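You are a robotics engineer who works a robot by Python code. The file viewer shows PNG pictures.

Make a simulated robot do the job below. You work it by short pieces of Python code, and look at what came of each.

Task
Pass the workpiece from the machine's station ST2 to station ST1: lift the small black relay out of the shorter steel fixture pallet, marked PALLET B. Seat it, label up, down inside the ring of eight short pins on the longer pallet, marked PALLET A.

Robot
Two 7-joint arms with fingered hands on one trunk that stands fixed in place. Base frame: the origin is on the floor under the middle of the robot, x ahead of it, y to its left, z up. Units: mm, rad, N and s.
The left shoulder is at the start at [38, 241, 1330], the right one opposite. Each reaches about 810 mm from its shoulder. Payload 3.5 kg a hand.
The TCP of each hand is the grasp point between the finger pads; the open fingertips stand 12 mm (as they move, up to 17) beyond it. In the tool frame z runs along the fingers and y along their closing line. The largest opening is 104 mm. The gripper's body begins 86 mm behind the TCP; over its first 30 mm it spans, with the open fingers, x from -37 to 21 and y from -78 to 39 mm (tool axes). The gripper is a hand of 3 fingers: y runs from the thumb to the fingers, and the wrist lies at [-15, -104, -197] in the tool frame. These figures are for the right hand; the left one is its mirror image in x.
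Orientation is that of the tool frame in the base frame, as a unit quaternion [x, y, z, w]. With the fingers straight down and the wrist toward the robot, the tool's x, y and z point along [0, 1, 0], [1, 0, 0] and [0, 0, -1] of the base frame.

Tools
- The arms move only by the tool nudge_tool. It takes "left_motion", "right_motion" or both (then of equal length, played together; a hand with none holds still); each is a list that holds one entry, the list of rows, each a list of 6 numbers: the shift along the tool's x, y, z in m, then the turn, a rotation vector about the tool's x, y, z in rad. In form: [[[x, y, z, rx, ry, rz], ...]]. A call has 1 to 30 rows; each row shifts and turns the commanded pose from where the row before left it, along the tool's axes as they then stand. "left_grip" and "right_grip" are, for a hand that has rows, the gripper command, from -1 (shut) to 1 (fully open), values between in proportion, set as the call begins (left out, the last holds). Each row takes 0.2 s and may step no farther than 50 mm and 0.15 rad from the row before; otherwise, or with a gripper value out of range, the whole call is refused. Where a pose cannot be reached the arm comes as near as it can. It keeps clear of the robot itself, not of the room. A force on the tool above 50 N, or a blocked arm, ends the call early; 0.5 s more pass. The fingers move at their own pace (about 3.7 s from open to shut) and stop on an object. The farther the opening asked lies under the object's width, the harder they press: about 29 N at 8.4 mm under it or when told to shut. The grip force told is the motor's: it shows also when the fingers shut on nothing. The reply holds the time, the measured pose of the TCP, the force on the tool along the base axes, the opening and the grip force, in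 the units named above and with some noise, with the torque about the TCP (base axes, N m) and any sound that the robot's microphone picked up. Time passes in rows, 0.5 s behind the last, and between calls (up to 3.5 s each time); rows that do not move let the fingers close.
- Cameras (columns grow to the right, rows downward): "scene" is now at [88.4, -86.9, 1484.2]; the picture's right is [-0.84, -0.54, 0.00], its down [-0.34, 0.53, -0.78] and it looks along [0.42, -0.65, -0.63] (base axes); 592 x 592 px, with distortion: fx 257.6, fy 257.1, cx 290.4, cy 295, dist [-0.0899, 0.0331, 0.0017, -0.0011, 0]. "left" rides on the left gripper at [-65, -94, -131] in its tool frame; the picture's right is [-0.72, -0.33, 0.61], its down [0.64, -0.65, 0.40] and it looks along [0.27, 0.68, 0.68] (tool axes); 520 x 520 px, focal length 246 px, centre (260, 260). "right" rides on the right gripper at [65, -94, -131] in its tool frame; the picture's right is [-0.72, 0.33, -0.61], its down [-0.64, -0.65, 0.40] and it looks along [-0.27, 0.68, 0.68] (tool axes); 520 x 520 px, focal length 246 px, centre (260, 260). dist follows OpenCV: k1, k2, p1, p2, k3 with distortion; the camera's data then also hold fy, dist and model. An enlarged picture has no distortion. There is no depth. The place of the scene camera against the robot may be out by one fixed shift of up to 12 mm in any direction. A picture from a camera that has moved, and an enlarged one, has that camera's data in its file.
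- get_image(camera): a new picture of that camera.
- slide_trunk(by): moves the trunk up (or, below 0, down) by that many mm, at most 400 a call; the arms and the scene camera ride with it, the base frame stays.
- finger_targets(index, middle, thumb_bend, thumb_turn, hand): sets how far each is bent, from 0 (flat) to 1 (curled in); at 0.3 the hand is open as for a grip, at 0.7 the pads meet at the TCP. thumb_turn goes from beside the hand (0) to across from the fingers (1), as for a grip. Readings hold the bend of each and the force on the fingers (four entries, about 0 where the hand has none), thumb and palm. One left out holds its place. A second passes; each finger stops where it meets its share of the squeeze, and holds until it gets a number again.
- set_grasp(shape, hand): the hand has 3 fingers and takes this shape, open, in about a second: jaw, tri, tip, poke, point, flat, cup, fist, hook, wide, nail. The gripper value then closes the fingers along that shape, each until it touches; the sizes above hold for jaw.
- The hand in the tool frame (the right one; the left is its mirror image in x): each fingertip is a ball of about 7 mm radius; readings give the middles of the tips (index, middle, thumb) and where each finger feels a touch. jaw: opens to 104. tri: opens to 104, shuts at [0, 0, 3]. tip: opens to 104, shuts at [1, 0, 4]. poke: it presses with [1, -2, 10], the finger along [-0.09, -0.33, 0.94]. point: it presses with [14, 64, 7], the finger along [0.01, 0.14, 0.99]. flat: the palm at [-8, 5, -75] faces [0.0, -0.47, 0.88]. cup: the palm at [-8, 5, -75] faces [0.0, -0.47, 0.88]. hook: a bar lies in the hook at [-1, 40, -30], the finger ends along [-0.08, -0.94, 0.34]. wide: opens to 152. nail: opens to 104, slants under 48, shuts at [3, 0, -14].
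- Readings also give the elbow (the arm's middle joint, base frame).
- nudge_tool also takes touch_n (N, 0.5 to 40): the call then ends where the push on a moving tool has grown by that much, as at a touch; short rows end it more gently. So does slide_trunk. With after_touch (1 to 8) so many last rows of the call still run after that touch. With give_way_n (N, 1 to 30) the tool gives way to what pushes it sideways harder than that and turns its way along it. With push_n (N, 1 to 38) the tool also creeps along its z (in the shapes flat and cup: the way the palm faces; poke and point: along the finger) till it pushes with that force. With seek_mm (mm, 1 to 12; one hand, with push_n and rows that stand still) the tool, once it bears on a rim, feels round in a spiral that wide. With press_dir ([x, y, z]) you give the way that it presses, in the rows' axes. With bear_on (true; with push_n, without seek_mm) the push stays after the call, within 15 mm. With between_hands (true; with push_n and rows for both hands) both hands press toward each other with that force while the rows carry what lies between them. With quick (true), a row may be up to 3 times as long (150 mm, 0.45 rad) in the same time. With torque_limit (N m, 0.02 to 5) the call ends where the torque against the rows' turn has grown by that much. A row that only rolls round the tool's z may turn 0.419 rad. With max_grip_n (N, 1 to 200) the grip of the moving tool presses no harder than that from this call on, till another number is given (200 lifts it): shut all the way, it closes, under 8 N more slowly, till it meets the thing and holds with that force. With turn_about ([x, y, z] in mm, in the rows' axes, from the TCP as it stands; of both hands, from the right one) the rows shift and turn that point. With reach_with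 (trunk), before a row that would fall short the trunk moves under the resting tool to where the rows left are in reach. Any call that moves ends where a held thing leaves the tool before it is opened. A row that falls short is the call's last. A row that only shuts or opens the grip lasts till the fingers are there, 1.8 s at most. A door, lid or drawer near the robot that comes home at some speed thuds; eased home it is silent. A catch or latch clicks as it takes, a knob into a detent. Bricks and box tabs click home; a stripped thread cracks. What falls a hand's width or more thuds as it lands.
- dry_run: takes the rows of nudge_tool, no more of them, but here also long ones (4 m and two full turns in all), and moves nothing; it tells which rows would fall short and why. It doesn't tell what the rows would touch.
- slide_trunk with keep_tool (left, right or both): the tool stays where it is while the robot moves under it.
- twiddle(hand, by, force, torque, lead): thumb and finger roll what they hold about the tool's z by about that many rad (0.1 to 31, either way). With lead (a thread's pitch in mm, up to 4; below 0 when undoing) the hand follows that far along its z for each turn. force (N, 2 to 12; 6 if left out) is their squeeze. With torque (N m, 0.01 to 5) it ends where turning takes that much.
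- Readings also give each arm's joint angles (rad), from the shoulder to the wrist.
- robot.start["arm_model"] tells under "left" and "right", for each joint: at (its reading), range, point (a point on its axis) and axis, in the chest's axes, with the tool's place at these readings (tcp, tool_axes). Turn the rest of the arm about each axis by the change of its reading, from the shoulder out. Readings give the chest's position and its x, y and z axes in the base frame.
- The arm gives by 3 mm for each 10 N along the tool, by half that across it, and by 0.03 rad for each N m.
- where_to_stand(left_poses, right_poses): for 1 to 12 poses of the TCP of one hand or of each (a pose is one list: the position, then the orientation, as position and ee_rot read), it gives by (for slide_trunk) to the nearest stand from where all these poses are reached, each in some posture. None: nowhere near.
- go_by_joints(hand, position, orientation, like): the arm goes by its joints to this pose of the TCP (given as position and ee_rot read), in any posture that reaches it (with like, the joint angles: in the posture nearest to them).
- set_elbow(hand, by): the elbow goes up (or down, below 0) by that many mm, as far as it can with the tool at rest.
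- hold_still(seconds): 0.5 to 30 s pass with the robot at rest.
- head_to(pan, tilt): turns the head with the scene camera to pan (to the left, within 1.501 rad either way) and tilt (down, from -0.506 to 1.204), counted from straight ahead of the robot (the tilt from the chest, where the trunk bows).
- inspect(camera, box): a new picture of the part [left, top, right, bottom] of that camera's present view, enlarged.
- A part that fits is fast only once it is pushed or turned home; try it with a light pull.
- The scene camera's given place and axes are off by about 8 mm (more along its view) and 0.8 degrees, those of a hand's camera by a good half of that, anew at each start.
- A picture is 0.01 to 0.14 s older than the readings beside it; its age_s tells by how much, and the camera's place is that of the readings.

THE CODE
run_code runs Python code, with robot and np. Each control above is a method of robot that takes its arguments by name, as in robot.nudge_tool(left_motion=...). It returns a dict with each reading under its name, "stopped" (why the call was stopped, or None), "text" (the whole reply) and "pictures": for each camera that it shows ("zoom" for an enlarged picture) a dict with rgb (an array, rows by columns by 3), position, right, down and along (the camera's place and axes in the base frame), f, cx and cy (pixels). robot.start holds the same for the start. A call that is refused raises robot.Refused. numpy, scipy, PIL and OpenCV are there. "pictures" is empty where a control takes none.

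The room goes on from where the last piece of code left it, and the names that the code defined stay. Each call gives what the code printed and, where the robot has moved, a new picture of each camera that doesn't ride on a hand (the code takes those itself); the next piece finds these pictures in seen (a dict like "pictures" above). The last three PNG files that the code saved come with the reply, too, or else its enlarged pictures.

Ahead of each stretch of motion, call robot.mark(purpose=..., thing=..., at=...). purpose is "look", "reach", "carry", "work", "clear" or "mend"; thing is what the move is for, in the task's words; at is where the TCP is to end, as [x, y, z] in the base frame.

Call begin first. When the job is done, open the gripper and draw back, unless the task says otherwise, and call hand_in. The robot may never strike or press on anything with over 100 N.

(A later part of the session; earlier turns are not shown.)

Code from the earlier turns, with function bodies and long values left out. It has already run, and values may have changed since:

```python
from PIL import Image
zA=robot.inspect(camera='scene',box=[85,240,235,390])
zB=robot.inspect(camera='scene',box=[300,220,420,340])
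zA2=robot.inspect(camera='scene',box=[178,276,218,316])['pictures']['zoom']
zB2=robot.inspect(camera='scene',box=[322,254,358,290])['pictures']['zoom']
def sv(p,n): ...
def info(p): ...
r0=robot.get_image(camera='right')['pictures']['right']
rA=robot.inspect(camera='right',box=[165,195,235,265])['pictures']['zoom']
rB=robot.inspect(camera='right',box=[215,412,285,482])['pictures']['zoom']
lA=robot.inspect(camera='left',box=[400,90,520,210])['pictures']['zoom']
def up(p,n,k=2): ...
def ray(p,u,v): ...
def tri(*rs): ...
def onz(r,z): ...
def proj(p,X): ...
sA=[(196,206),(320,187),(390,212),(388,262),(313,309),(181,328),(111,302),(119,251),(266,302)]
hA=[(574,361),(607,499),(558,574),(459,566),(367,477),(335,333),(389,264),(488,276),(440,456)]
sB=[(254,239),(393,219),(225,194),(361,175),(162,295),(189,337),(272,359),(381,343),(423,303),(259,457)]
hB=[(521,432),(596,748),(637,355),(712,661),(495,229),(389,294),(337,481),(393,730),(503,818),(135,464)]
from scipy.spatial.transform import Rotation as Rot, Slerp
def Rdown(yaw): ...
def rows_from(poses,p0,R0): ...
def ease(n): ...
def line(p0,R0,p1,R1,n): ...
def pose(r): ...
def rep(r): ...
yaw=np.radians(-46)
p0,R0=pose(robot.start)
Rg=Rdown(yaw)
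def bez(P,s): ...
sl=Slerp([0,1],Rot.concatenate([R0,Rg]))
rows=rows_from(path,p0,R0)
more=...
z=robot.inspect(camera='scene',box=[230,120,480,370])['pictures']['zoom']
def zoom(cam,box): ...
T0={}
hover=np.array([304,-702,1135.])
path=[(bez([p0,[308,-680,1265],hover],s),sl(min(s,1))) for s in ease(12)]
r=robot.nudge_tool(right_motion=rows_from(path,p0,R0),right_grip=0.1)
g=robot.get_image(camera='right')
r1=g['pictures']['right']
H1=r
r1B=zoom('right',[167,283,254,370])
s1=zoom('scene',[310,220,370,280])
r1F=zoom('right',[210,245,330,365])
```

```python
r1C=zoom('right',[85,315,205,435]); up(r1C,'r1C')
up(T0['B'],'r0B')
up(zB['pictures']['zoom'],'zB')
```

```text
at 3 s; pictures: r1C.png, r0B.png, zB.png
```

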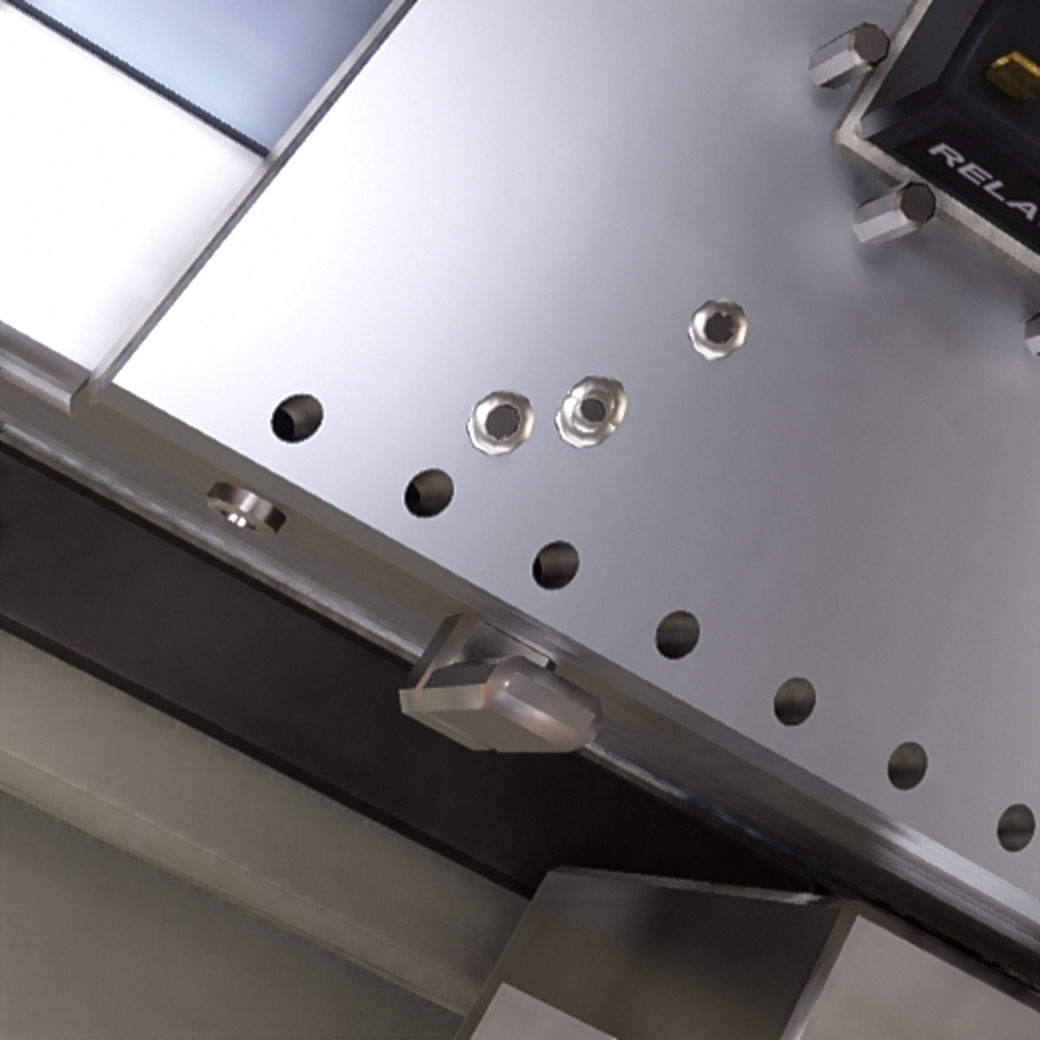

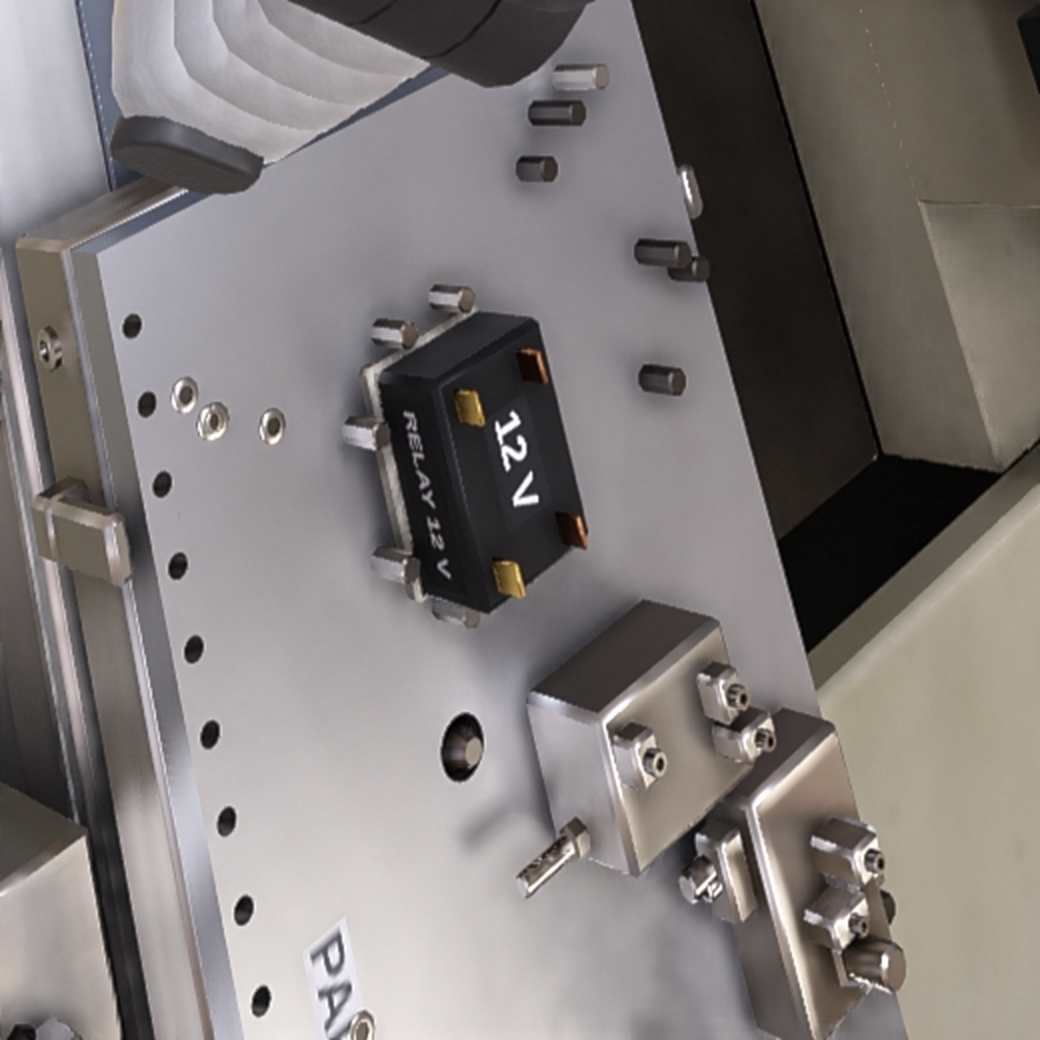

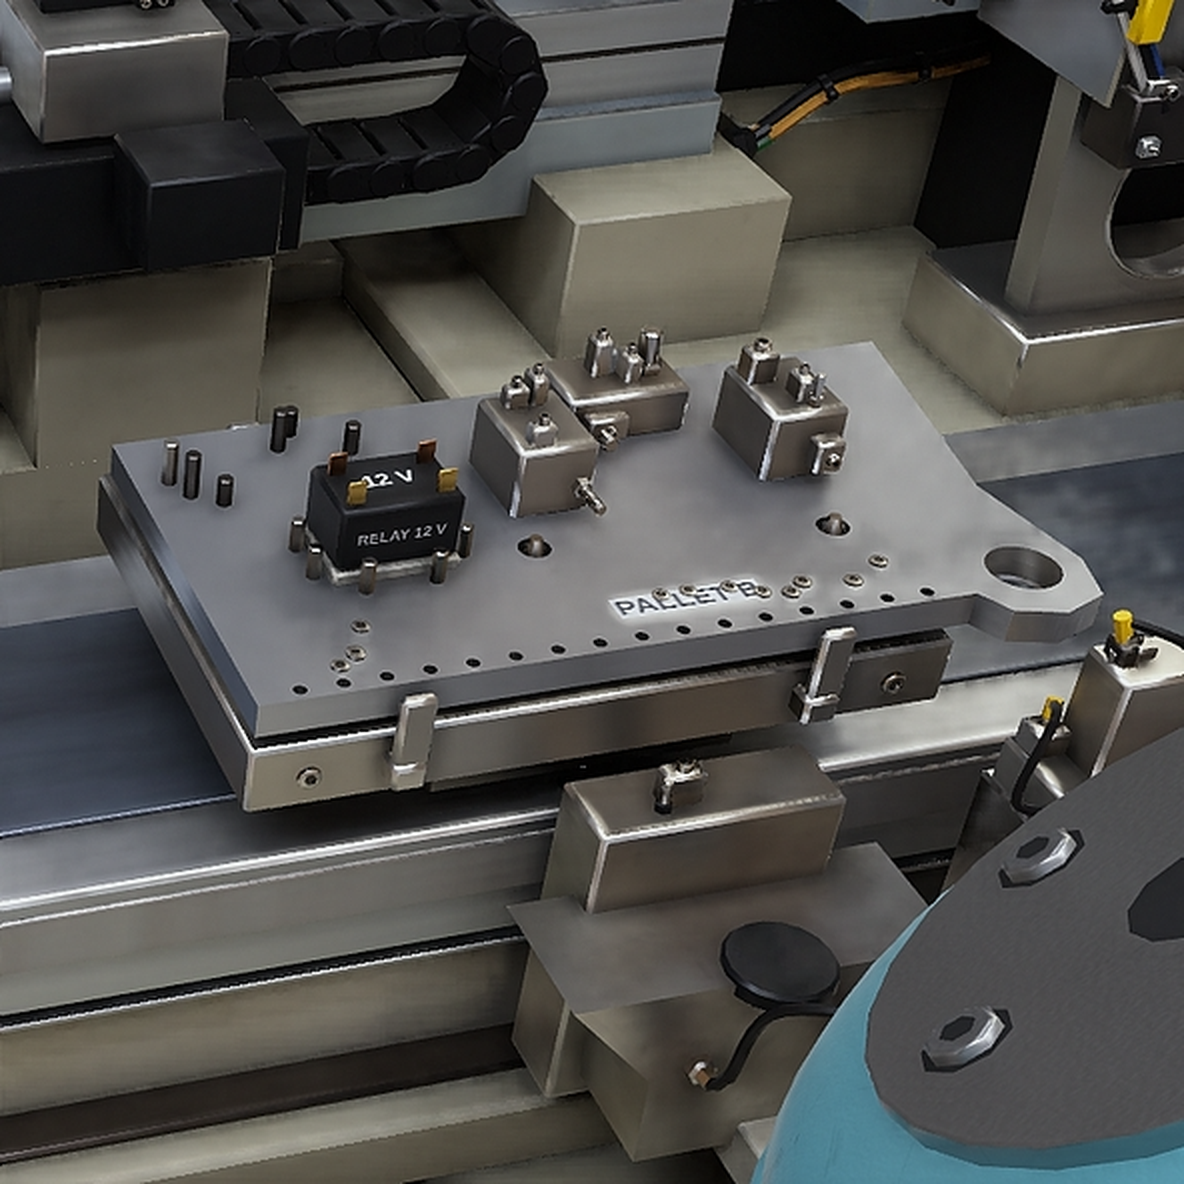

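```python
from scipy.optimize import least_squares
zBp=zB['pictures']['zoom']; zAp=zA['pictures']['zoom']
OBS=[]  # name, view, cam, pic, u, v, sigma(px)
def add(view,cam,pic,k,d,sig=1.0):
    for n,(u,v) in d.items(): OBS.append((n,view,cam,pic,u/k,v/k,sig))
nA=['A_fl','A_fr','A_rf','A_rn','A_nr','A_nl','A_ln','A_lf','Ah_c']
add('s0','s',zA2,1,dict(zip(nA,sA)),1.5); add('r0','r',rA,2,dict(zip(nA,hA)))
add('s0','s',zA2,1,dict(Ah_1=(580,462),Ah_2=(502,473),Ah_3=(425,486),Ah_4=(346,498),Ah_5=(267,510),Ah_6=(187,523),As1=(404,408),As2=(284,444),Abp=(505,77)),1.5)
add('r0','r',rA,2,dict(Ah_1=(101,805),Ah_2=(83,711),Ah_3=(65,619),Ah_4=(48,528),Ah_5=(31,439),Ah_6=(14,351),As1=(222,601),As2=(158,462),Abp=(812,710),Ah_big=(294,71),Ah_cfr=(995,855),Ap1=(696,172),Ap2=(791,92),Ap3=(768,38)))
add('l0','l',lA,2,dict(Ah_big=(846,535),Ap1=(970,189),Ap2=(841,125),Ap3=(734,166),Ah_big2=(159,720)))
add('s0','s',zAp,1,dict(Ah_big=(350,246),Ap1=(377,184.5),Ap2=(356,168),Ap3=(340,173),Ah_big2=(200,279),Ah_cfr=(530,153)))
nB=['T_nl','T_nr','T_fl','T_fr','B_lf','B_ln','B_nl','B_nr','B_rn','Bs1']
add('s0','s',zB2,1,dict(zip(nB,sB)),1.5); add('r0','r',rB,2,dict(zip(nB,hB)))
add('r1','r',r1B,2,dict(T_nl=(449,475),T_fl=(552,293),T_fr=(840,505),B_lf=(321,281),B_ln=(222,441),B_nl=(286,660),B_nr=(526,823),Bp1=(884,96),L_fl=(553,360),L_fr=(741,494),L_nr=(682,622),L_nl=(485,485)))
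add('r0','r',rB,2,dict(Bp1=(887,381),L_fl=(606,404),L_fr=(652,618),L_nr=(572,660),L_nl=(526,446),Bp2=(898,146),Bp3=(932,174)),1.5)
add('s0','s',zB2,1,dict(Bp1=(247,148),Bp2=(137,127),Bp3=(152,125)),1.5)
add('r1','r',r1F,2,dict(Bp2=(175,241),Bp3=(218,244),Bk1=(578,693),Bh_blk=(380,668)))
add('r1','r',r1C,2,dict(Bs1=(719,328),Bs3=(502,422),Bh_1=(297,418),Bh_2=(429,493),Bh_3=(556,565),Bh_4=(677,634),Bh_5=(795,701),Bh_6=(907,765),Bh_7=(1016,827),Bh_cnl=(113,382)))
add('r0','r',T0['B'],2,dict(Bs3=(185,395),Bh_1=(132,326),Bh_2=(147,405),Bh_3=(162,484),Bh_4=(178,566),Bh_5=(194,649),Bh_6=(210,734),Bh_7=(226,821),Bh_8=(243,910),Bh_9=(261,1001),Bh_cnl=(96,254),Bk1=(741,697),Bh_blk=(644,600)))
add('s0','s',zBp,2,dict(Bs3=(340,665),Bh_1=(300,689),Bh_2=(344,683),Bh_3=(387,676),Bh_4=(430,669),Bh_5=(473,663),Bh_6=(516,656),Bh_7=(558,649),Bh_8=(600,643),Bh_9=(642,636),Bh_cnl=(258,707),Bh_16=(927,591),Bh_cfr=(870,341),Bh_cfl=(112,445)))
add('r1','r',r1,2,dict(Bh_16=(595,929),Bh_cfr=(693,729),Bh_cfl=(389,479)),0.7)
add('s1','s',s1,2,dict(B_lf=(406,1027),B_ln=(442,1081),B_nl=(551,1111),B_nr=(696,1091),Bp1=(518,833),Bh_cfl=(32,877),Bk1=(849,741)),1.3)
KNOWN={}
def addtips(view,r):
    p,R=pose(r)
    for n,t in zip('imt',r['right_fingertips']): KNOWN[view+n]=p+R.apply(t)
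addtips('k1',H1)
add('r1','r',r1F,2,dict(k1i=(461,207),k1m=(594,316)),2); add('s1','s',s1,2,dict(k1i=(494,467),k1m=(601,455)),2)
def corr(pic,c,v=np.zeros(6)):
    M=np.column_stack([pic['right'],pic['down'],pic['along']]); U,_,Vt=np.linalg.svd(M); M=U@Vt
    M2=M@Rot.from_rotvec(c[3:]+v[3:]).as_matrix()
    q=dict(pic); q.update(position=pic['position']+M@(c[:3]+v[:3]),right=M2[:,0],down=M2[:,1],along=M2[:,2]); return q
def bundle(samez=3.0,verbose=True):
    names=sorted({o[0] for o in OBS}); views=sorted({o[1] for o in OBS}); cams=['s','r','l']
    X0=[]
    for n in names:
        rs=[ray(o[3],o[4],o[5]) for o in OBS if o[0]==n]
        X0.append(KNOWN[n] if n in KNOWN else (tri(*rs)[0] if len({o[1] for o in OBS if o[0]==n})>1 else onz(rs[0],1040)))
    groups=['A_','Ah_','B_','Bh_','T_','L_']
    nc=18;nv=6*len(views)
    x0=np.concatenate([np.zeros(nc+nv),np.ravel(X0)])
    pics={}
    for o in OBS: pics.setdefault(id(o[3]),[]).append(o)
    def unpack(x): return dict(zip(cams,x[:nc].reshape(-1,6))),dict(zip(views,x[nc:nc+nv].reshape(-1,6))),dict(zip(names,x[nc+nv:].reshape(-1,3)))
    def res(x):
        C,V,X=unpack(x);out=[]
        for os_ in pics.values():
            o=os_[0];q=corr(o[3],C[o[2]],V[o[1]])
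            D=np.array([X[o[0]] for o in os_])-q['position'];z=D@q['along']
            uv=np.column_stack([q['cx']+q['f']*(D@q['right'])/z,q['cy']+q['f']*(D@q['down'])/z])
            out.append(((uv-np.array([o[4:6] for o in os_]))/np.array([[o[6]] for o in os_])).ravel())
        out+= [C['s']/[6,6,8,.009,.009,.009],C['r']/[3,3,4,.005,.005,.005],C['l']/[3,3,4,.005,.005,.005]]
        for v in views: out.append(V[v]/[.3,.3,.3,.0015,.0015,.0015])
        for n in KNOWN:
            if n in X: out.append((X[n]-KNOWN[n])/0.6)
        m={}
        for gname in groups:
            zs=np.array([X[n][2] for n in names if n.startswith(gname)]);m[gname]=zs.mean();out.append((zs-zs.mean())/0.15)
        out.append([(m['Ah_']-m['Bh_'])/samez])
        return np.concatenate(out)
    s=least_squares(res,x0,loss='soft_l1',x_scale='jac')
    C,V,X=unpack(s.x)
    cov=np.linalg.pinv(s.jac.T@s.jac); sC,sV,sX=unpack(np.sqrt(np.diag(cov)))
    if verbose:
        print('rms',np.sqrt(np.mean(s.fun**2)))
        allo=[o for os_ in pics.values() for o in os_]
        for i,o in enumerate(allo):
            e=s.fun[2*i:2*i+2]
            if np.abs(e).max()>2: print('big',o[0],o[1],e)
        for c in C: print(c,C[c],sC[c])
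        for v in V: print(v,V[v])
    return C,V,X,sX
C,V,X,sX=bundle()
for n in X: print(n,X[n].round(2),sX[n].round(2))
```

```text
rms 0.4168471988785256
big L_fr r0 [ 0.4762 -4.9721]
big L_nl r0 [-0.4436  3.3058]
s [ 1.3549  2.0826 -8.9393 -0.0036  0.0018  0.0167] [2.3177 2.2882 1.9348 0.0031 0.003  0.003 ]
r [-0.1364 -0.5112 -2.3031 -0.0047  0.0013 -0.0029] [0.8398 0.8104 1.3175 0.0026 0.003  0.0028]
l [-2.7931 -0.9002  0.9278 -0.     -0.0023 -0.0023] [3.073  2.2864 2.7936 0.0043 0.0049 0.0043]
l0 [-0.0205 -0.0086  0.0051 -0.     -0.0002 -0.0002]
r0 [-0.0728  0.0605  0.0472 -0.0003 -0.0002  0.0006]
r1 [ 0.0713 -0.0659 -0.0589 -0.0001  0.0003 -0.001 ]
s0 [-0.0089  0.0016 -0.0121 -0.      0.      0.0002]
s1 [ 0.0123  0.0033  0.0038 -0.0001  0.      0.0001]
A_fl [ 632.75 -415.82 1041.82] [2.34 1.6  1.96]
A_fr [ 615.99 -432.74 1041.83] [2.23 1.57 1.96]
A_lf [ 634.35 -398.16 1041.82] [2.37 1.58 1.96]
A_ln [ 622.99 -386.71 1041.82] [2.34 1.55 1.96]
A_nl [ 605.41 -388.26 1041.83] [2.25 1.51 1.96]
A_nr [ 588.35 -405.25 1041.83] [2.16 1.48 1.96]
A_rf [ 598.14 -434.3  1041.83] [2.15 1.53 1.96]
A_rn [ 586.83 -422.94 1041.82] [2.12 1.49 1.96]
Abp [ 607.56 -475.72 1045.34] [2.18 1.61 1.99]
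Ah_1 [ 524.77 -408.46 1029.79] [1.89 1.34 1.94]
Ah_2 [ 534.81 -398.53 1029.81] [1.94 1.36 1.94]
Ah_3 [ 544.58 -388.58 1029.81] [2.   1.38 1.94]
Ah_4 [ 554.61 -378.64 1029.81] [2.06 1.4  1.95]
Ah_5 [ 564.55 -368.74 1029.81] [2.12 1.42 1.95]
Ah_6 [ 574.49 -358.73 1029.8 ] [2.18 1.44 1.95]
Ah_big [ 651.2  -356.26 1029.81] [2.5  1.64 1.95]
Ah_big2 [ 714.29 -277.24 1029.81] [2.88 1.73 1.95]
Ah_c [ 611.2  -410.58 1029.82] [2.25 1.55 1.95]
Ah_cfr [ 623.74 -515.21 1029.8 ] [2.15 1.73 1.95]
Ap1 [ 683.74 -410.38 1040.35] [2.7  1.74 2.09]
Ap2 [ 709.27 -412.98 1044.51] [2.88 1.81 2.13]
Ap3 [ 720.6  -404.46 1040.31] [2.97 1.84 2.19]
As1 [ 563.77 -401.9  1030.25] [2.09 1.43 2.01]
As2 [ 575.22 -382.73 1030.5 ] [2.19 1.45 2.04]
B_lf [ 329.3  -705.96 1039.74] [0.64 1.12 1.19]
B_ln [ 318.   -694.74 1039.74] [0.64 1.08 1.19]
B_nl [ 300.17 -696.2  1039.72] [0.61 1.06 1.18]
B_nr [ 283.03 -713.18 1039.73] [0.59 1.08 1.18]
B_rn [ 281.12 -730.82 1039.76] [0.59 1.15 1.19]
Bh_1 [ 296.32 -638.33 1028.44] [0.71 1.01 1.22]
Bh_16 [ 147.93 -787.38 1028.42] [0.85 1.47 1.22]
Bh_2 [ 286.38 -648.3  1028.43] [0.69 1.01 1.22]
Bh_3 [ 276.52 -658.25 1028.43] [0.66 1.01 1.22]
Bh_4 [ 266.64 -668.15 1028.43] [0.65 1.02 1.22]
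Bh_5 [ 256.72 -678.14 1028.42] [0.63 1.02 1.22]
Bh_6 [ 246.85 -688.02 1028.42] [0.62 1.03 1.22]
Bh_7 [ 236.94 -697.95 1028.42] [0.61 1.04 1.22]
Bh_8 [ 226.93 -707.77 1028.43] [0.62 1.14 1.22]
Bh_9 [ 217.05 -717.85 1028.43] [0.61 1.16 1.22]
Bh_blk [ 300.29 -783.49 1028.43] [0.64 1.32 1.22]
Bh_cfl [ 410.19 -730.82 1028.42] [0.97 1.55 1.22]
Bh_cfr [ 205.03 -934.55 1028.44] [1.08 2.34 1.22]
Bh_cnl [ 303.64 -624.53 1028.43] [0.74 1.01 1.22]
Bk1 [ 288.77 -783.38 1065.12] [0.6  1.6  1.51]
Bp1 [ 337.73 -767.99 1040.26] [0.69 1.45 1.42]
Bp2 [ 359.64 -756.45 1044.93] [0.78 1.56 1.57]
Bp3 [ 360.73 -767.78 1039.11] [0.8  1.64 1.62]
Bs1 [ 293.57 -677.07 1029.19] [0.64 1.08 1.31]
Bs3 [ 290.73 -655.26 1029.12] [0.68 1.06 1.47]
L_fl [ 316.37 -715.02 1057.43] [0.66 1.49 2.03]
L_fr [ 302.47 -729.06 1057.42] [0.62 1.58 2.03]
L_nl [ 308.09 -706.61 1057.43] [0.65 1.43 2.03]
L_nr [ 294.11 -720.67 1057.43] [0.59 1.51 2.03]
T_fl [ 320.56 -712.28 1064.23] [0.61 1.13 1.21]
T_fr [ 299.37 -733.48 1064.23] [0.58 1.16 1.21]
T_nl [ 308.58 -700.18 1064.21] [0.6  1.09 1.21]
T_nr [ 287.48 -721.56 1064.2 ] [0.59 1.15 1.21]
k1i [ 332.57 -725.67 1129.48] [0.48 0.54 0.53]
k1m [ 320.56 -738.33 1129.21] [0.48 0.55 0.52]
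at 3 s; pictures: none, as the robot has not moved
```

```python
import cv2
d=X['Bh_1']-X['Bh_16']; hd=np.arctan2(d[1],d[0]); print('heading',np.degrees(hd))
eL=np.array([np.cos(hd),np.sin(hd),0]); eF=np.array([np.sin(hd),-np.cos(hd),0]); eZ=np.array([0,0,1.])
cA=np.mean([X[n] for n in nA[:8]],0); print('cA',cA)
ring={}
for n in nA[:8]: ring[n[2:]]=np.array([(X[n]-cA)@eL,(X[n]-cA)@eF]); print(n,ring[n[2:]])
cBs=[X['B_'+k]-ring[k][0]*eL-ring[k][1]*eF for k in ('lf','ln','nl','nr','rn')]; print(np.array(cBs)); cB=np.mean(cBs,0)
def rect(pic,c,z,half=35,s=8):
    n=int(2*half*s); a=(np.arange(n)+.5)/s-half
    U,W=np.meshgrid(a,a); P=np.array([c[0],c[1],z])-U[...,None]*eL-W[...,None]*eF
    D=P-pic['position'];zz=D@pic['along']
    u=pic['cx']+pic['f']*(D@pic['right'])/zz-.5; v=pic['cy']+pic['f']*(D@pic['down'])/zz-.5
    im=cv2.remap((255*(pic['rgb']/255.)**0.6).astype(np.uint8),u.astype('f'),v.astype('f'),cv2.INTER_CUBIC)
    ov=im.copy()
    for t in range(-int(half//5)*5,int(half)+1,5):
        k=int((t+half)*s); col=(255,0,0) if t==0 else (0,255,0)
        cv2.line(ov,(k,0),(k,n),col,1);cv2.line(ov,(0,k),(n,k),col,1)
    return cv2.addWeighted(ov,.35,im,.65,0)
q1=corr(r1B,C['r'],V['r1']);q0=corr(rB,C['r'],V['r0']);qs=corr(zB2,C['s'],V['s0'])
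Image.fromarray(np.vstack([np.hstack([rect(q,cB,z) for q in (q1,q0,qs)]) for z in (1056.5,1031.4)])).save('rect.png')
```

```text
heading 45.12561501803111
cA [ 610.6015 -410.5221 1041.8252]
A_fl [11.8722 19.4359]
A_fr [-11.9377  19.4943]
A_rf [-25.6366   7.9449]
A_rn [-25.5694  -8.0824]
A_nr [-11.9659 -19.4911]
A_nl [ 12.1179 -19.3882]
A_ln [25.6087 -8.0216]
A_lf [25.5108  8.1083]
[[ 305.5511 -718.3126 1039.7363]
 [ 305.6126 -718.5493 1039.7407]
 [ 305.3587 -718.4669 1039.7221]
 [ 305.2893 -718.4527 1039.727 ]
 [ 304.8855 -718.4063 1039.7551]]
at 3 s; pictures: rect.png
```

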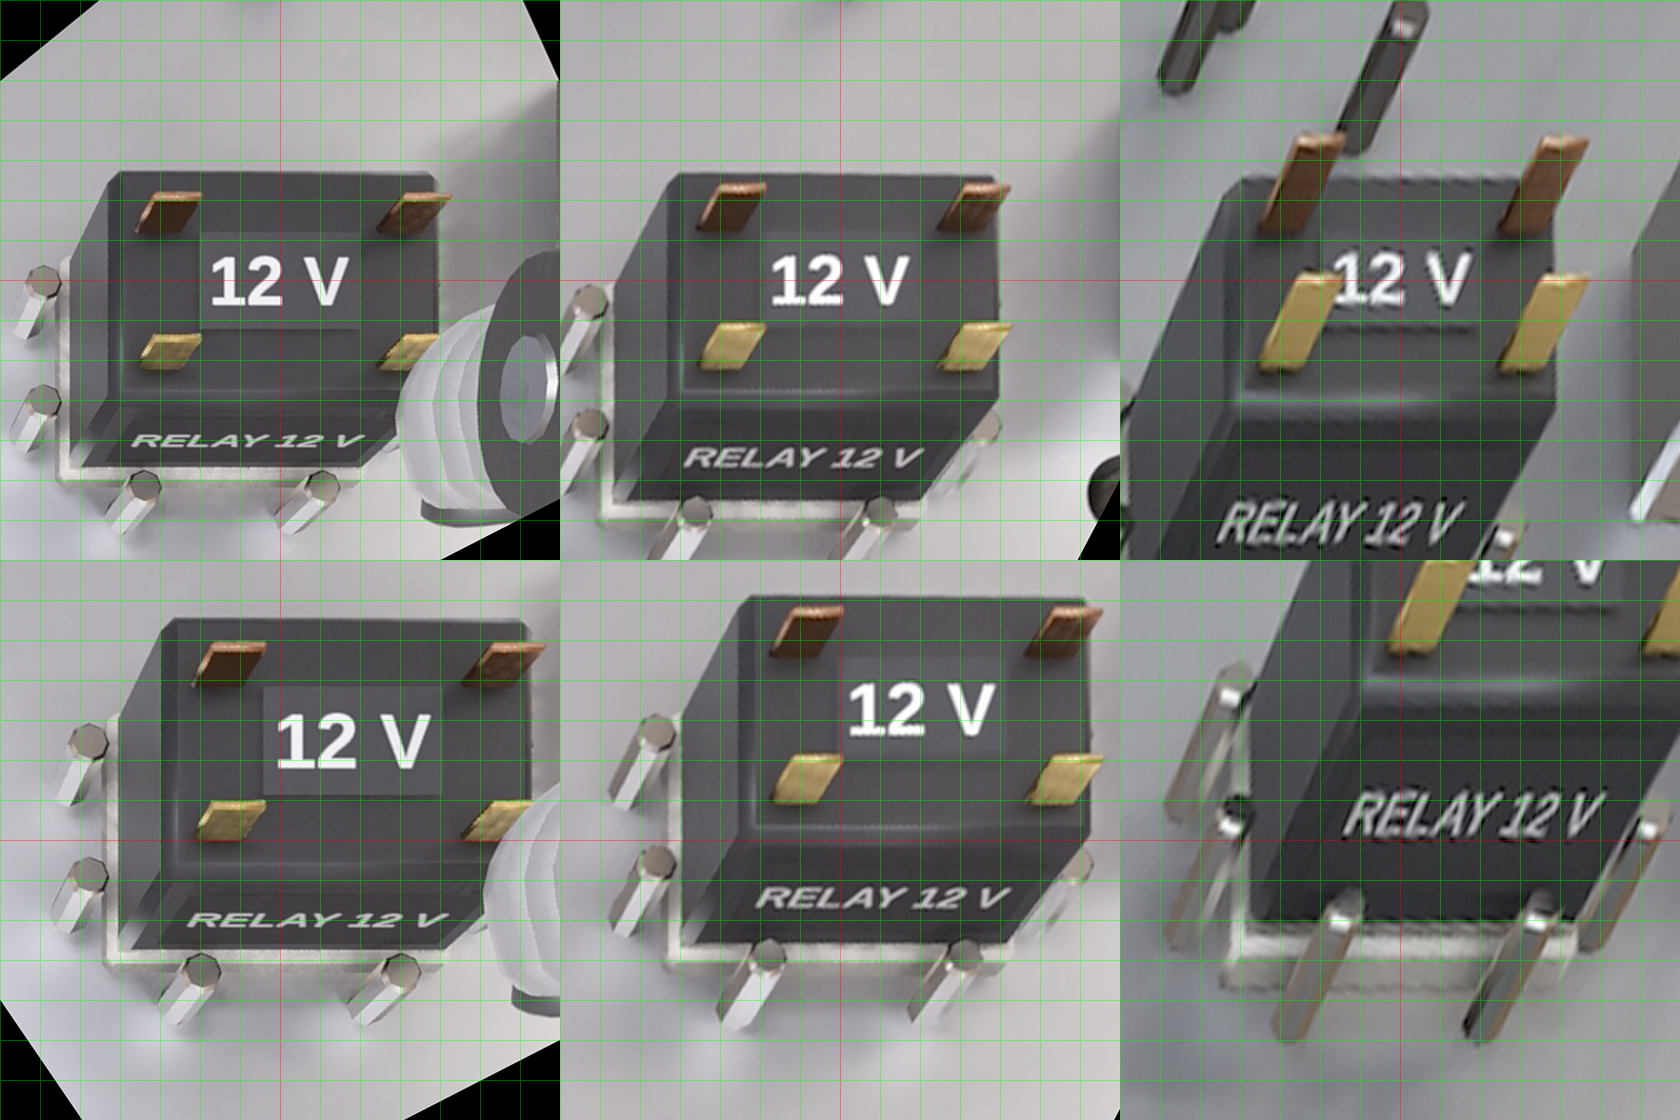

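```python
def camM(pic):
    M=np.column_stack([pic['right'],pic['down'],pic['along']]); U,_,Vt=np.linalg.svd(M); return Rot.from_matrix(U@Vt)
pH,RH=pose(H1)
print(R0.inv().apply(r0['position']-p0),RH.inv().apply(r1['position']-pH))
print((R0.inv()*camM(r0)).as_rotvec(),(RH.inv()*camM(r1)).as_rotvec())
Rg2=Rdown(hd-np.pi/2)
G=np.array([cB[0],cB[1],1054.0])
robot.mark(purpose='reach',thing='small black relay',at=[float(v) for v in G])
# rows from the measured place, along the commanded axes
r=robot.nudge_tool(right_motion=rows_from(line(pH,Rg,G,Rg2,8),pH,Rg))
rep(r);H2=r;print(G,Rg2.as_quat())
r2=robot.get_image(camera='right')['pictures']['right'];info(r2)
r2B=zoom('right',[185,250,315,380]);up(r2B,'r2B')
s2=zoom('scene',[315,243,365,293]);up(s2,'s2')
```

```text
[  64.2815  -93.9335 -130.724 ] [  65.4066  -93.9368 -130.0326]
[-0.6774  0.8361  2.3477] [-0.6781  0.8367  2.3472]
None {'t': 5.0, 'right_position': [305.0, -716.2, 1053.8], 'right_ee_rot': [0.924, 0.383, 0.0, 0.002], 'right_wrist_force': [0.4, -1.0, 0.2], 'right_moment': [0.04, 0.0, -0.02], 'right_gripper_width': 56.0, 'right_grip_force': 0.0, 'right_shape': 'jaw', 'right_bend': [0.48, 0.48, 0.49, 1.0], 'right_finger forces': [0.0, 0.0, 0.1, 0.1, 0.1, 0.0], 'right_fingertips': [[6.2, 35.5, 3.4], [-11.3, 36.0, 3.8], [0.4, -35.7, 3.3]], 'right_joint angles': [0.628, 1.887, -1.206, 1.536, 1.351, -0.454, 0.829], 'right_elbow': [8.7, -535.4, 1390.3], "right joints allow a turn about the tool's z of": [2.094, 0.0], 'chest position': [18.0, 0.5, 1331.5]}
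[ 305.3394 -718.4376 1054.    ] [0.9235 0.3837 0.     0.    ]
{'position': array([ 284.9, -604.3, 1184.6]), 'right': array([-0.2793, -0.7373,  0.6151]), 'down': array([-0.9143,  0.0086, -0.405 ]), 'along': array([ 0.2934, -0.6755, -0.6765]), 'f': 245.6, 'cx': 260.0, 'cy': 260.0, 'age_s': 0.046}
at 5 s; pictures: scene, r2B.png, s2.png
```

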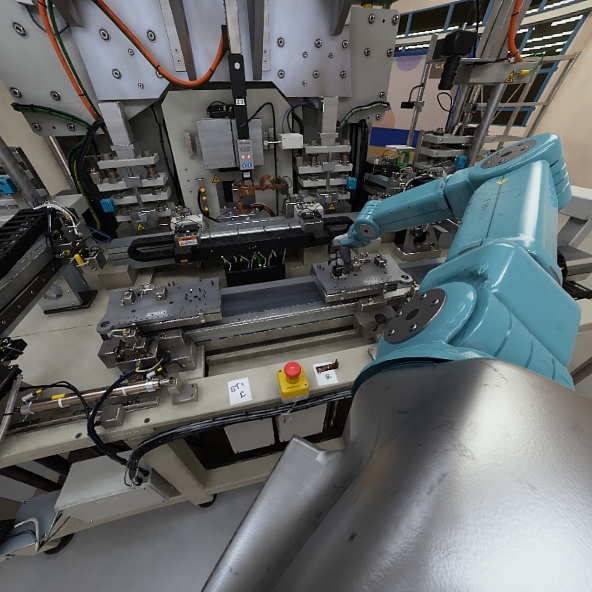

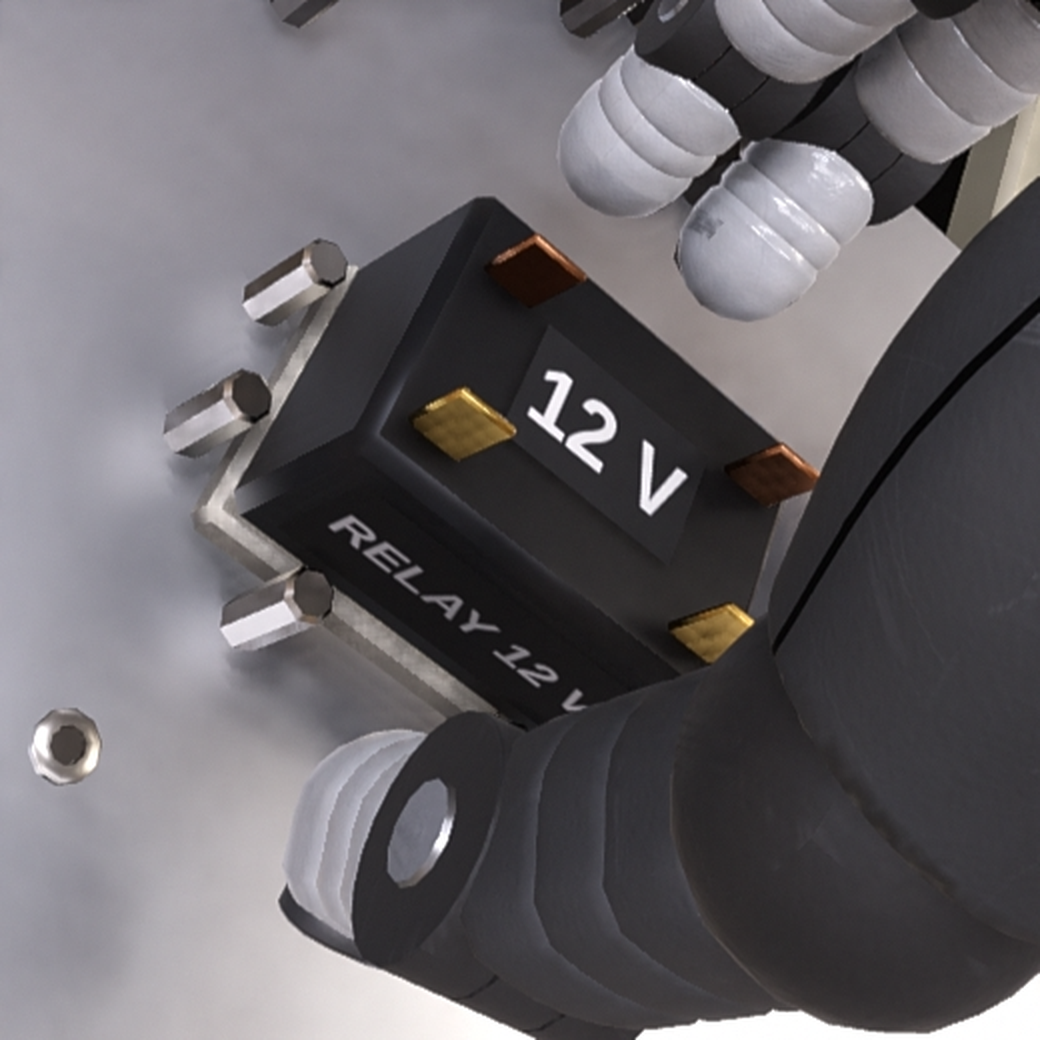

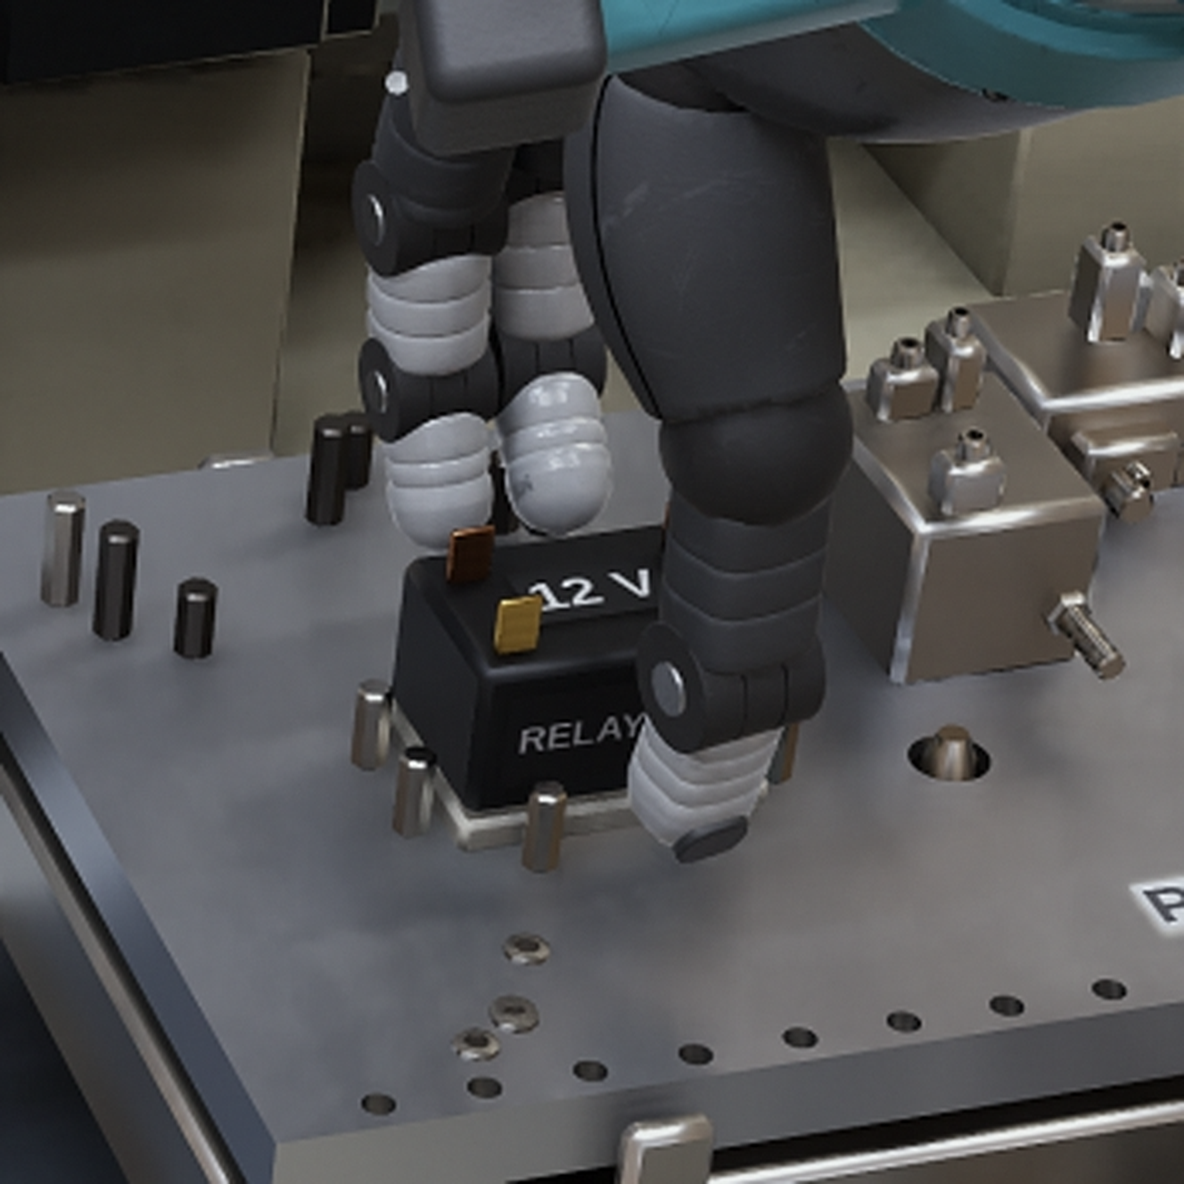

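```python
OBS[:]=[o for o in OBS if not (o[0].startswith('L_') and o[1]=='r0')]
add('r2','r',r2B,2,dict(T_nl=(489,409),T_fl=(561,257),T_fr=(802,461),T_nr=(738,614),B_lf=(327,264),B_ln=(251,395),B_nl=(314,594),Bs1=(67,745),L_fl=(550,324),L_fr=(708,456),L_nr=(666,565),k2i=(622,153),k2m=(744,254)),1.3)
addtips('k2',H2)
add('s2','s',s2,2,dict(B_lf=(372,689),B_ln=(416,756),B_nl=(547,792),Bs1=(527,947),Bs3=(476,1043),Bh_1=(378,1104),Bh_2=(484,1088),Bh_3=(590,1071),Bh_4=(695,1054),Bh_5=(800,1038),Bh_6=(904,1021),Bh_7=(1006,1005),Bh_8=(1109,989),Bk1=(908,343),T_nl=(520,598),T_fl=(473,529),k2i=(440,498),k2m=(558,482)),1.3)
C,V,X,sX=bundle()
cA=np.mean([X[n] for n in nA[:8]],0)
d=X['Bh_1']-X['Bh_16']; hd=np.arctan2(d[1],d[0]); print('heading',np.degrees(hd))
eL=np.array([np.cos(hd),np.sin(hd),0]); eF=np.array([np.sin(hd),-np.cos(hd),0])
cB=np.mean([X['B_'+k]-ring[k][0]*eL-ring[k][1]*eF for k in ('lf','ln','nl','nr','rn')],0)
p2,R2=pose(H2)
print(cA,cB,X['Bh_1'],X['Ah_c'],X['T_nl'],X['L_fl'],sX['B_lf'])
print('ring centre (pin top) in tool',R2.inv().apply(cB-p2), 'tips',X['k2i']-KNOWN['k2i'],X['k2m']-KNOWN['k2m'])
for n in('k2i','k2m'): print((X[n]-cB)@np.array([eL,eF,eZ]).T)
```

```text
rms 0.38599976129245783
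big T_nr r2 [4.3885 2.0343]
s [ 1.2351  2.5356 -8.9375 -0.0036  0.0025  0.0158] [2.1414 2.1954 1.7554 0.0029 0.0027 0.0029]
r [-0.8746 -0.3682 -2.1514 -0.0049  0.0023 -0.0038] [0.7784 0.6343 1.1811 0.0024 0.0029 0.0028]
l [-2.5111 -0.6415  1.0994 -0.0005 -0.0023 -0.0024] [2.9117 2.2389 2.7737 0.0043 0.0048 0.0043]
l0 [-0.0193 -0.0063  0.006  -0.     -0.0002 -0.0002]
r0 [-0.0469  0.0442  0.0388 -0.0006 -0.0001  0.0003]
r1 [ 0.4188 -0.0332  0.1162  0.0002  0.0018 -0.0014]
r2 [-0.2833 -0.0144 -0.1851  0.     -0.001   0.0005]
s0 [-0.0109  0.0113 -0.0273  0.0001 -0.      0.0003]
s1 [ 0.0063 -0.0003 -0.0091 -0.      0.     -0.    ]
s2 [ 0.0076 -0.0051  0.028  -0.0002  0.0001 -0.    ]
heading 45.1584885798138
[ 610.7807 -410.8309 1040.7353] [ 305.2273 -719.2874 1038.9227] [ 296.165  -638.9835 1027.6725] [ 611.3775 -410.9071 1028.7185] [ 308.4987 -701.003  1063.4227] [ 316.4235 -716.0995 1056.229 ] [0.4859 0.9069 0.8918]
ring centre (pin top) in tool [-2.0008  2.2878 14.8889] tips [-0.0213  0.1036  0.0338] [ 0.2898 -0.0317  0.0789]
[ 8.2015 33.1    11.6327]
[-9.1768 33.8776 11.3065]
at 5 s; pictures: none, as the robot has not moved
```

```python
robot.mark(purpose='reach',thing='small black relay',at=[305.4,-719.1,1052.8])
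rows=[[[-0.001,0.0014,0.0006,0,0,0],[-0.0007,0.0009,0.0004,0,0,0]]+[[0]*6]*5]
r=robot.nudge_tool(right_motion=rows,right_grip=-1,max_grip_n=15)
rep(r);H3=r;print(r['text'])
r3B=zoom('right',[185,250,315,380]);up(r3B,'r3B')
s3=zoom('scene',[315,243,365,293]);up(s3,'s3')
```

```text
None {'t': 6.8, 'right_position': [305.3, -719.0, 1053.1], 'right_ee_rot': [0.924, 0.382, 0.0, 0.002], 'right_wrist_force': [0.3, 0.2, 0.6], 'right_mean force': [0.1, -0.01, 0.13], 'right_moment': [0.02, -0.02, -0.03], 'right_gripper_width': 25.0, 'right_grip_force': 14.5, 'right_shape': 'jaw', 'right_bend': [0.62, 0.62, 0.59, 1.0], 'right_finger forces': [9.5, 3.6, 0.0, 0.0, 12.9, 0.0], 'right_fingertips': [[5.8, 16.7, 3.9], [-10.7, 18.9, 3.4], [0.5, -21.8, 3.5]], 'right_touch': [[6.4, 12.3, 4.1], [-10.6, 12.9, 3.2], [-0.3, -16.9, 2.7]], 'right_joint angles': [0.628, 1.878, -1.204, 1.52, 1.367, -0.454, 0.81], 'right_elbow': [8.8, -539.8, 1390.0], "right joints allow a turn about the tool's z of": [2.094, 0.0], 'chest position': [17.9, 0.5, 1331.5]}
t: 6.8
left_position: [498.9, -32.2, 1299.2]
left_ee_rot: [0.707, 0.707, 0.0, 0.0]
left_wrist_force: [0.3, 0.7, -1.2]
left_mean force: [-0.15, 0.17, -0.02]
left_moment: [-0.01, -0.04, 0.05]
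left_gripper_width: 103.7
left_grip_force: 0.1
left_shape: jaw
left_bend: [0.3, 0.3, 0.3, 0.97]
left_finger forces: [0.0, 0.0, 0.0, 0.0, 0.0, 0.1]
left_fingertips: [[-6.0, 58.2, 2.6], [10.8, 59.3, 4.0], [-0.3, -58.4, 1.8]]
left_joint angles: [1.97, 0.113, -1.461, 1.463, -1.871, 1.611, -1.815]
left_elbow: [319.7, 246.6, 1437.4]
right_position: [305.3, -719.0, 1053.1]
right_ee_rot: [0.924, 0.382, 0.0, 0.002]
right_wrist_force: [0.3, 0.2, 0.6]
right_mean force: [0.1, -0.01, 0.13]
right_moment: [0.02, -0.02, -0.03]
right_gripper_width: 25.0
right_grip_force: 14.5
right_shape: jaw
right_bend: [0.62, 0.62, 0.59, 1.0]
right_finger forces: [9.5, 3.6, 0.0, 0.0, 12.9, 0.0]
right_fingertips: [[5.8, 16.7, 3.9], [-10.7, 18.9, 3.4], [0.5, -21.8, 3.5]]
right_touch: [[6.4, 12.3, 4.1], [-10.6, 12.9, 3.2], [-0.3, -16.9, 2.7]]
right_joint angles: [0.628, 1.878, -1.204, 1.52, 1.367, -0.454, 0.81]
right_elbow: [8.8, -539.8, 1390.0]
right joints allow a turn about the tool's z of: [2.094, 0.0]
trunk travel left (down, up): [-425.0, 329.0]
chest position: [17.9, 0.5, 1331.5]
chest axes: [[0.9988, 0.0, -0.049], [0.0, 1.0, 0.0], [0.049, 0.0, 0.9988]]
head pan, tilt: [-1.004, 0.681]
at 7 s; pictures: scene, r3B.png, s3.png
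```

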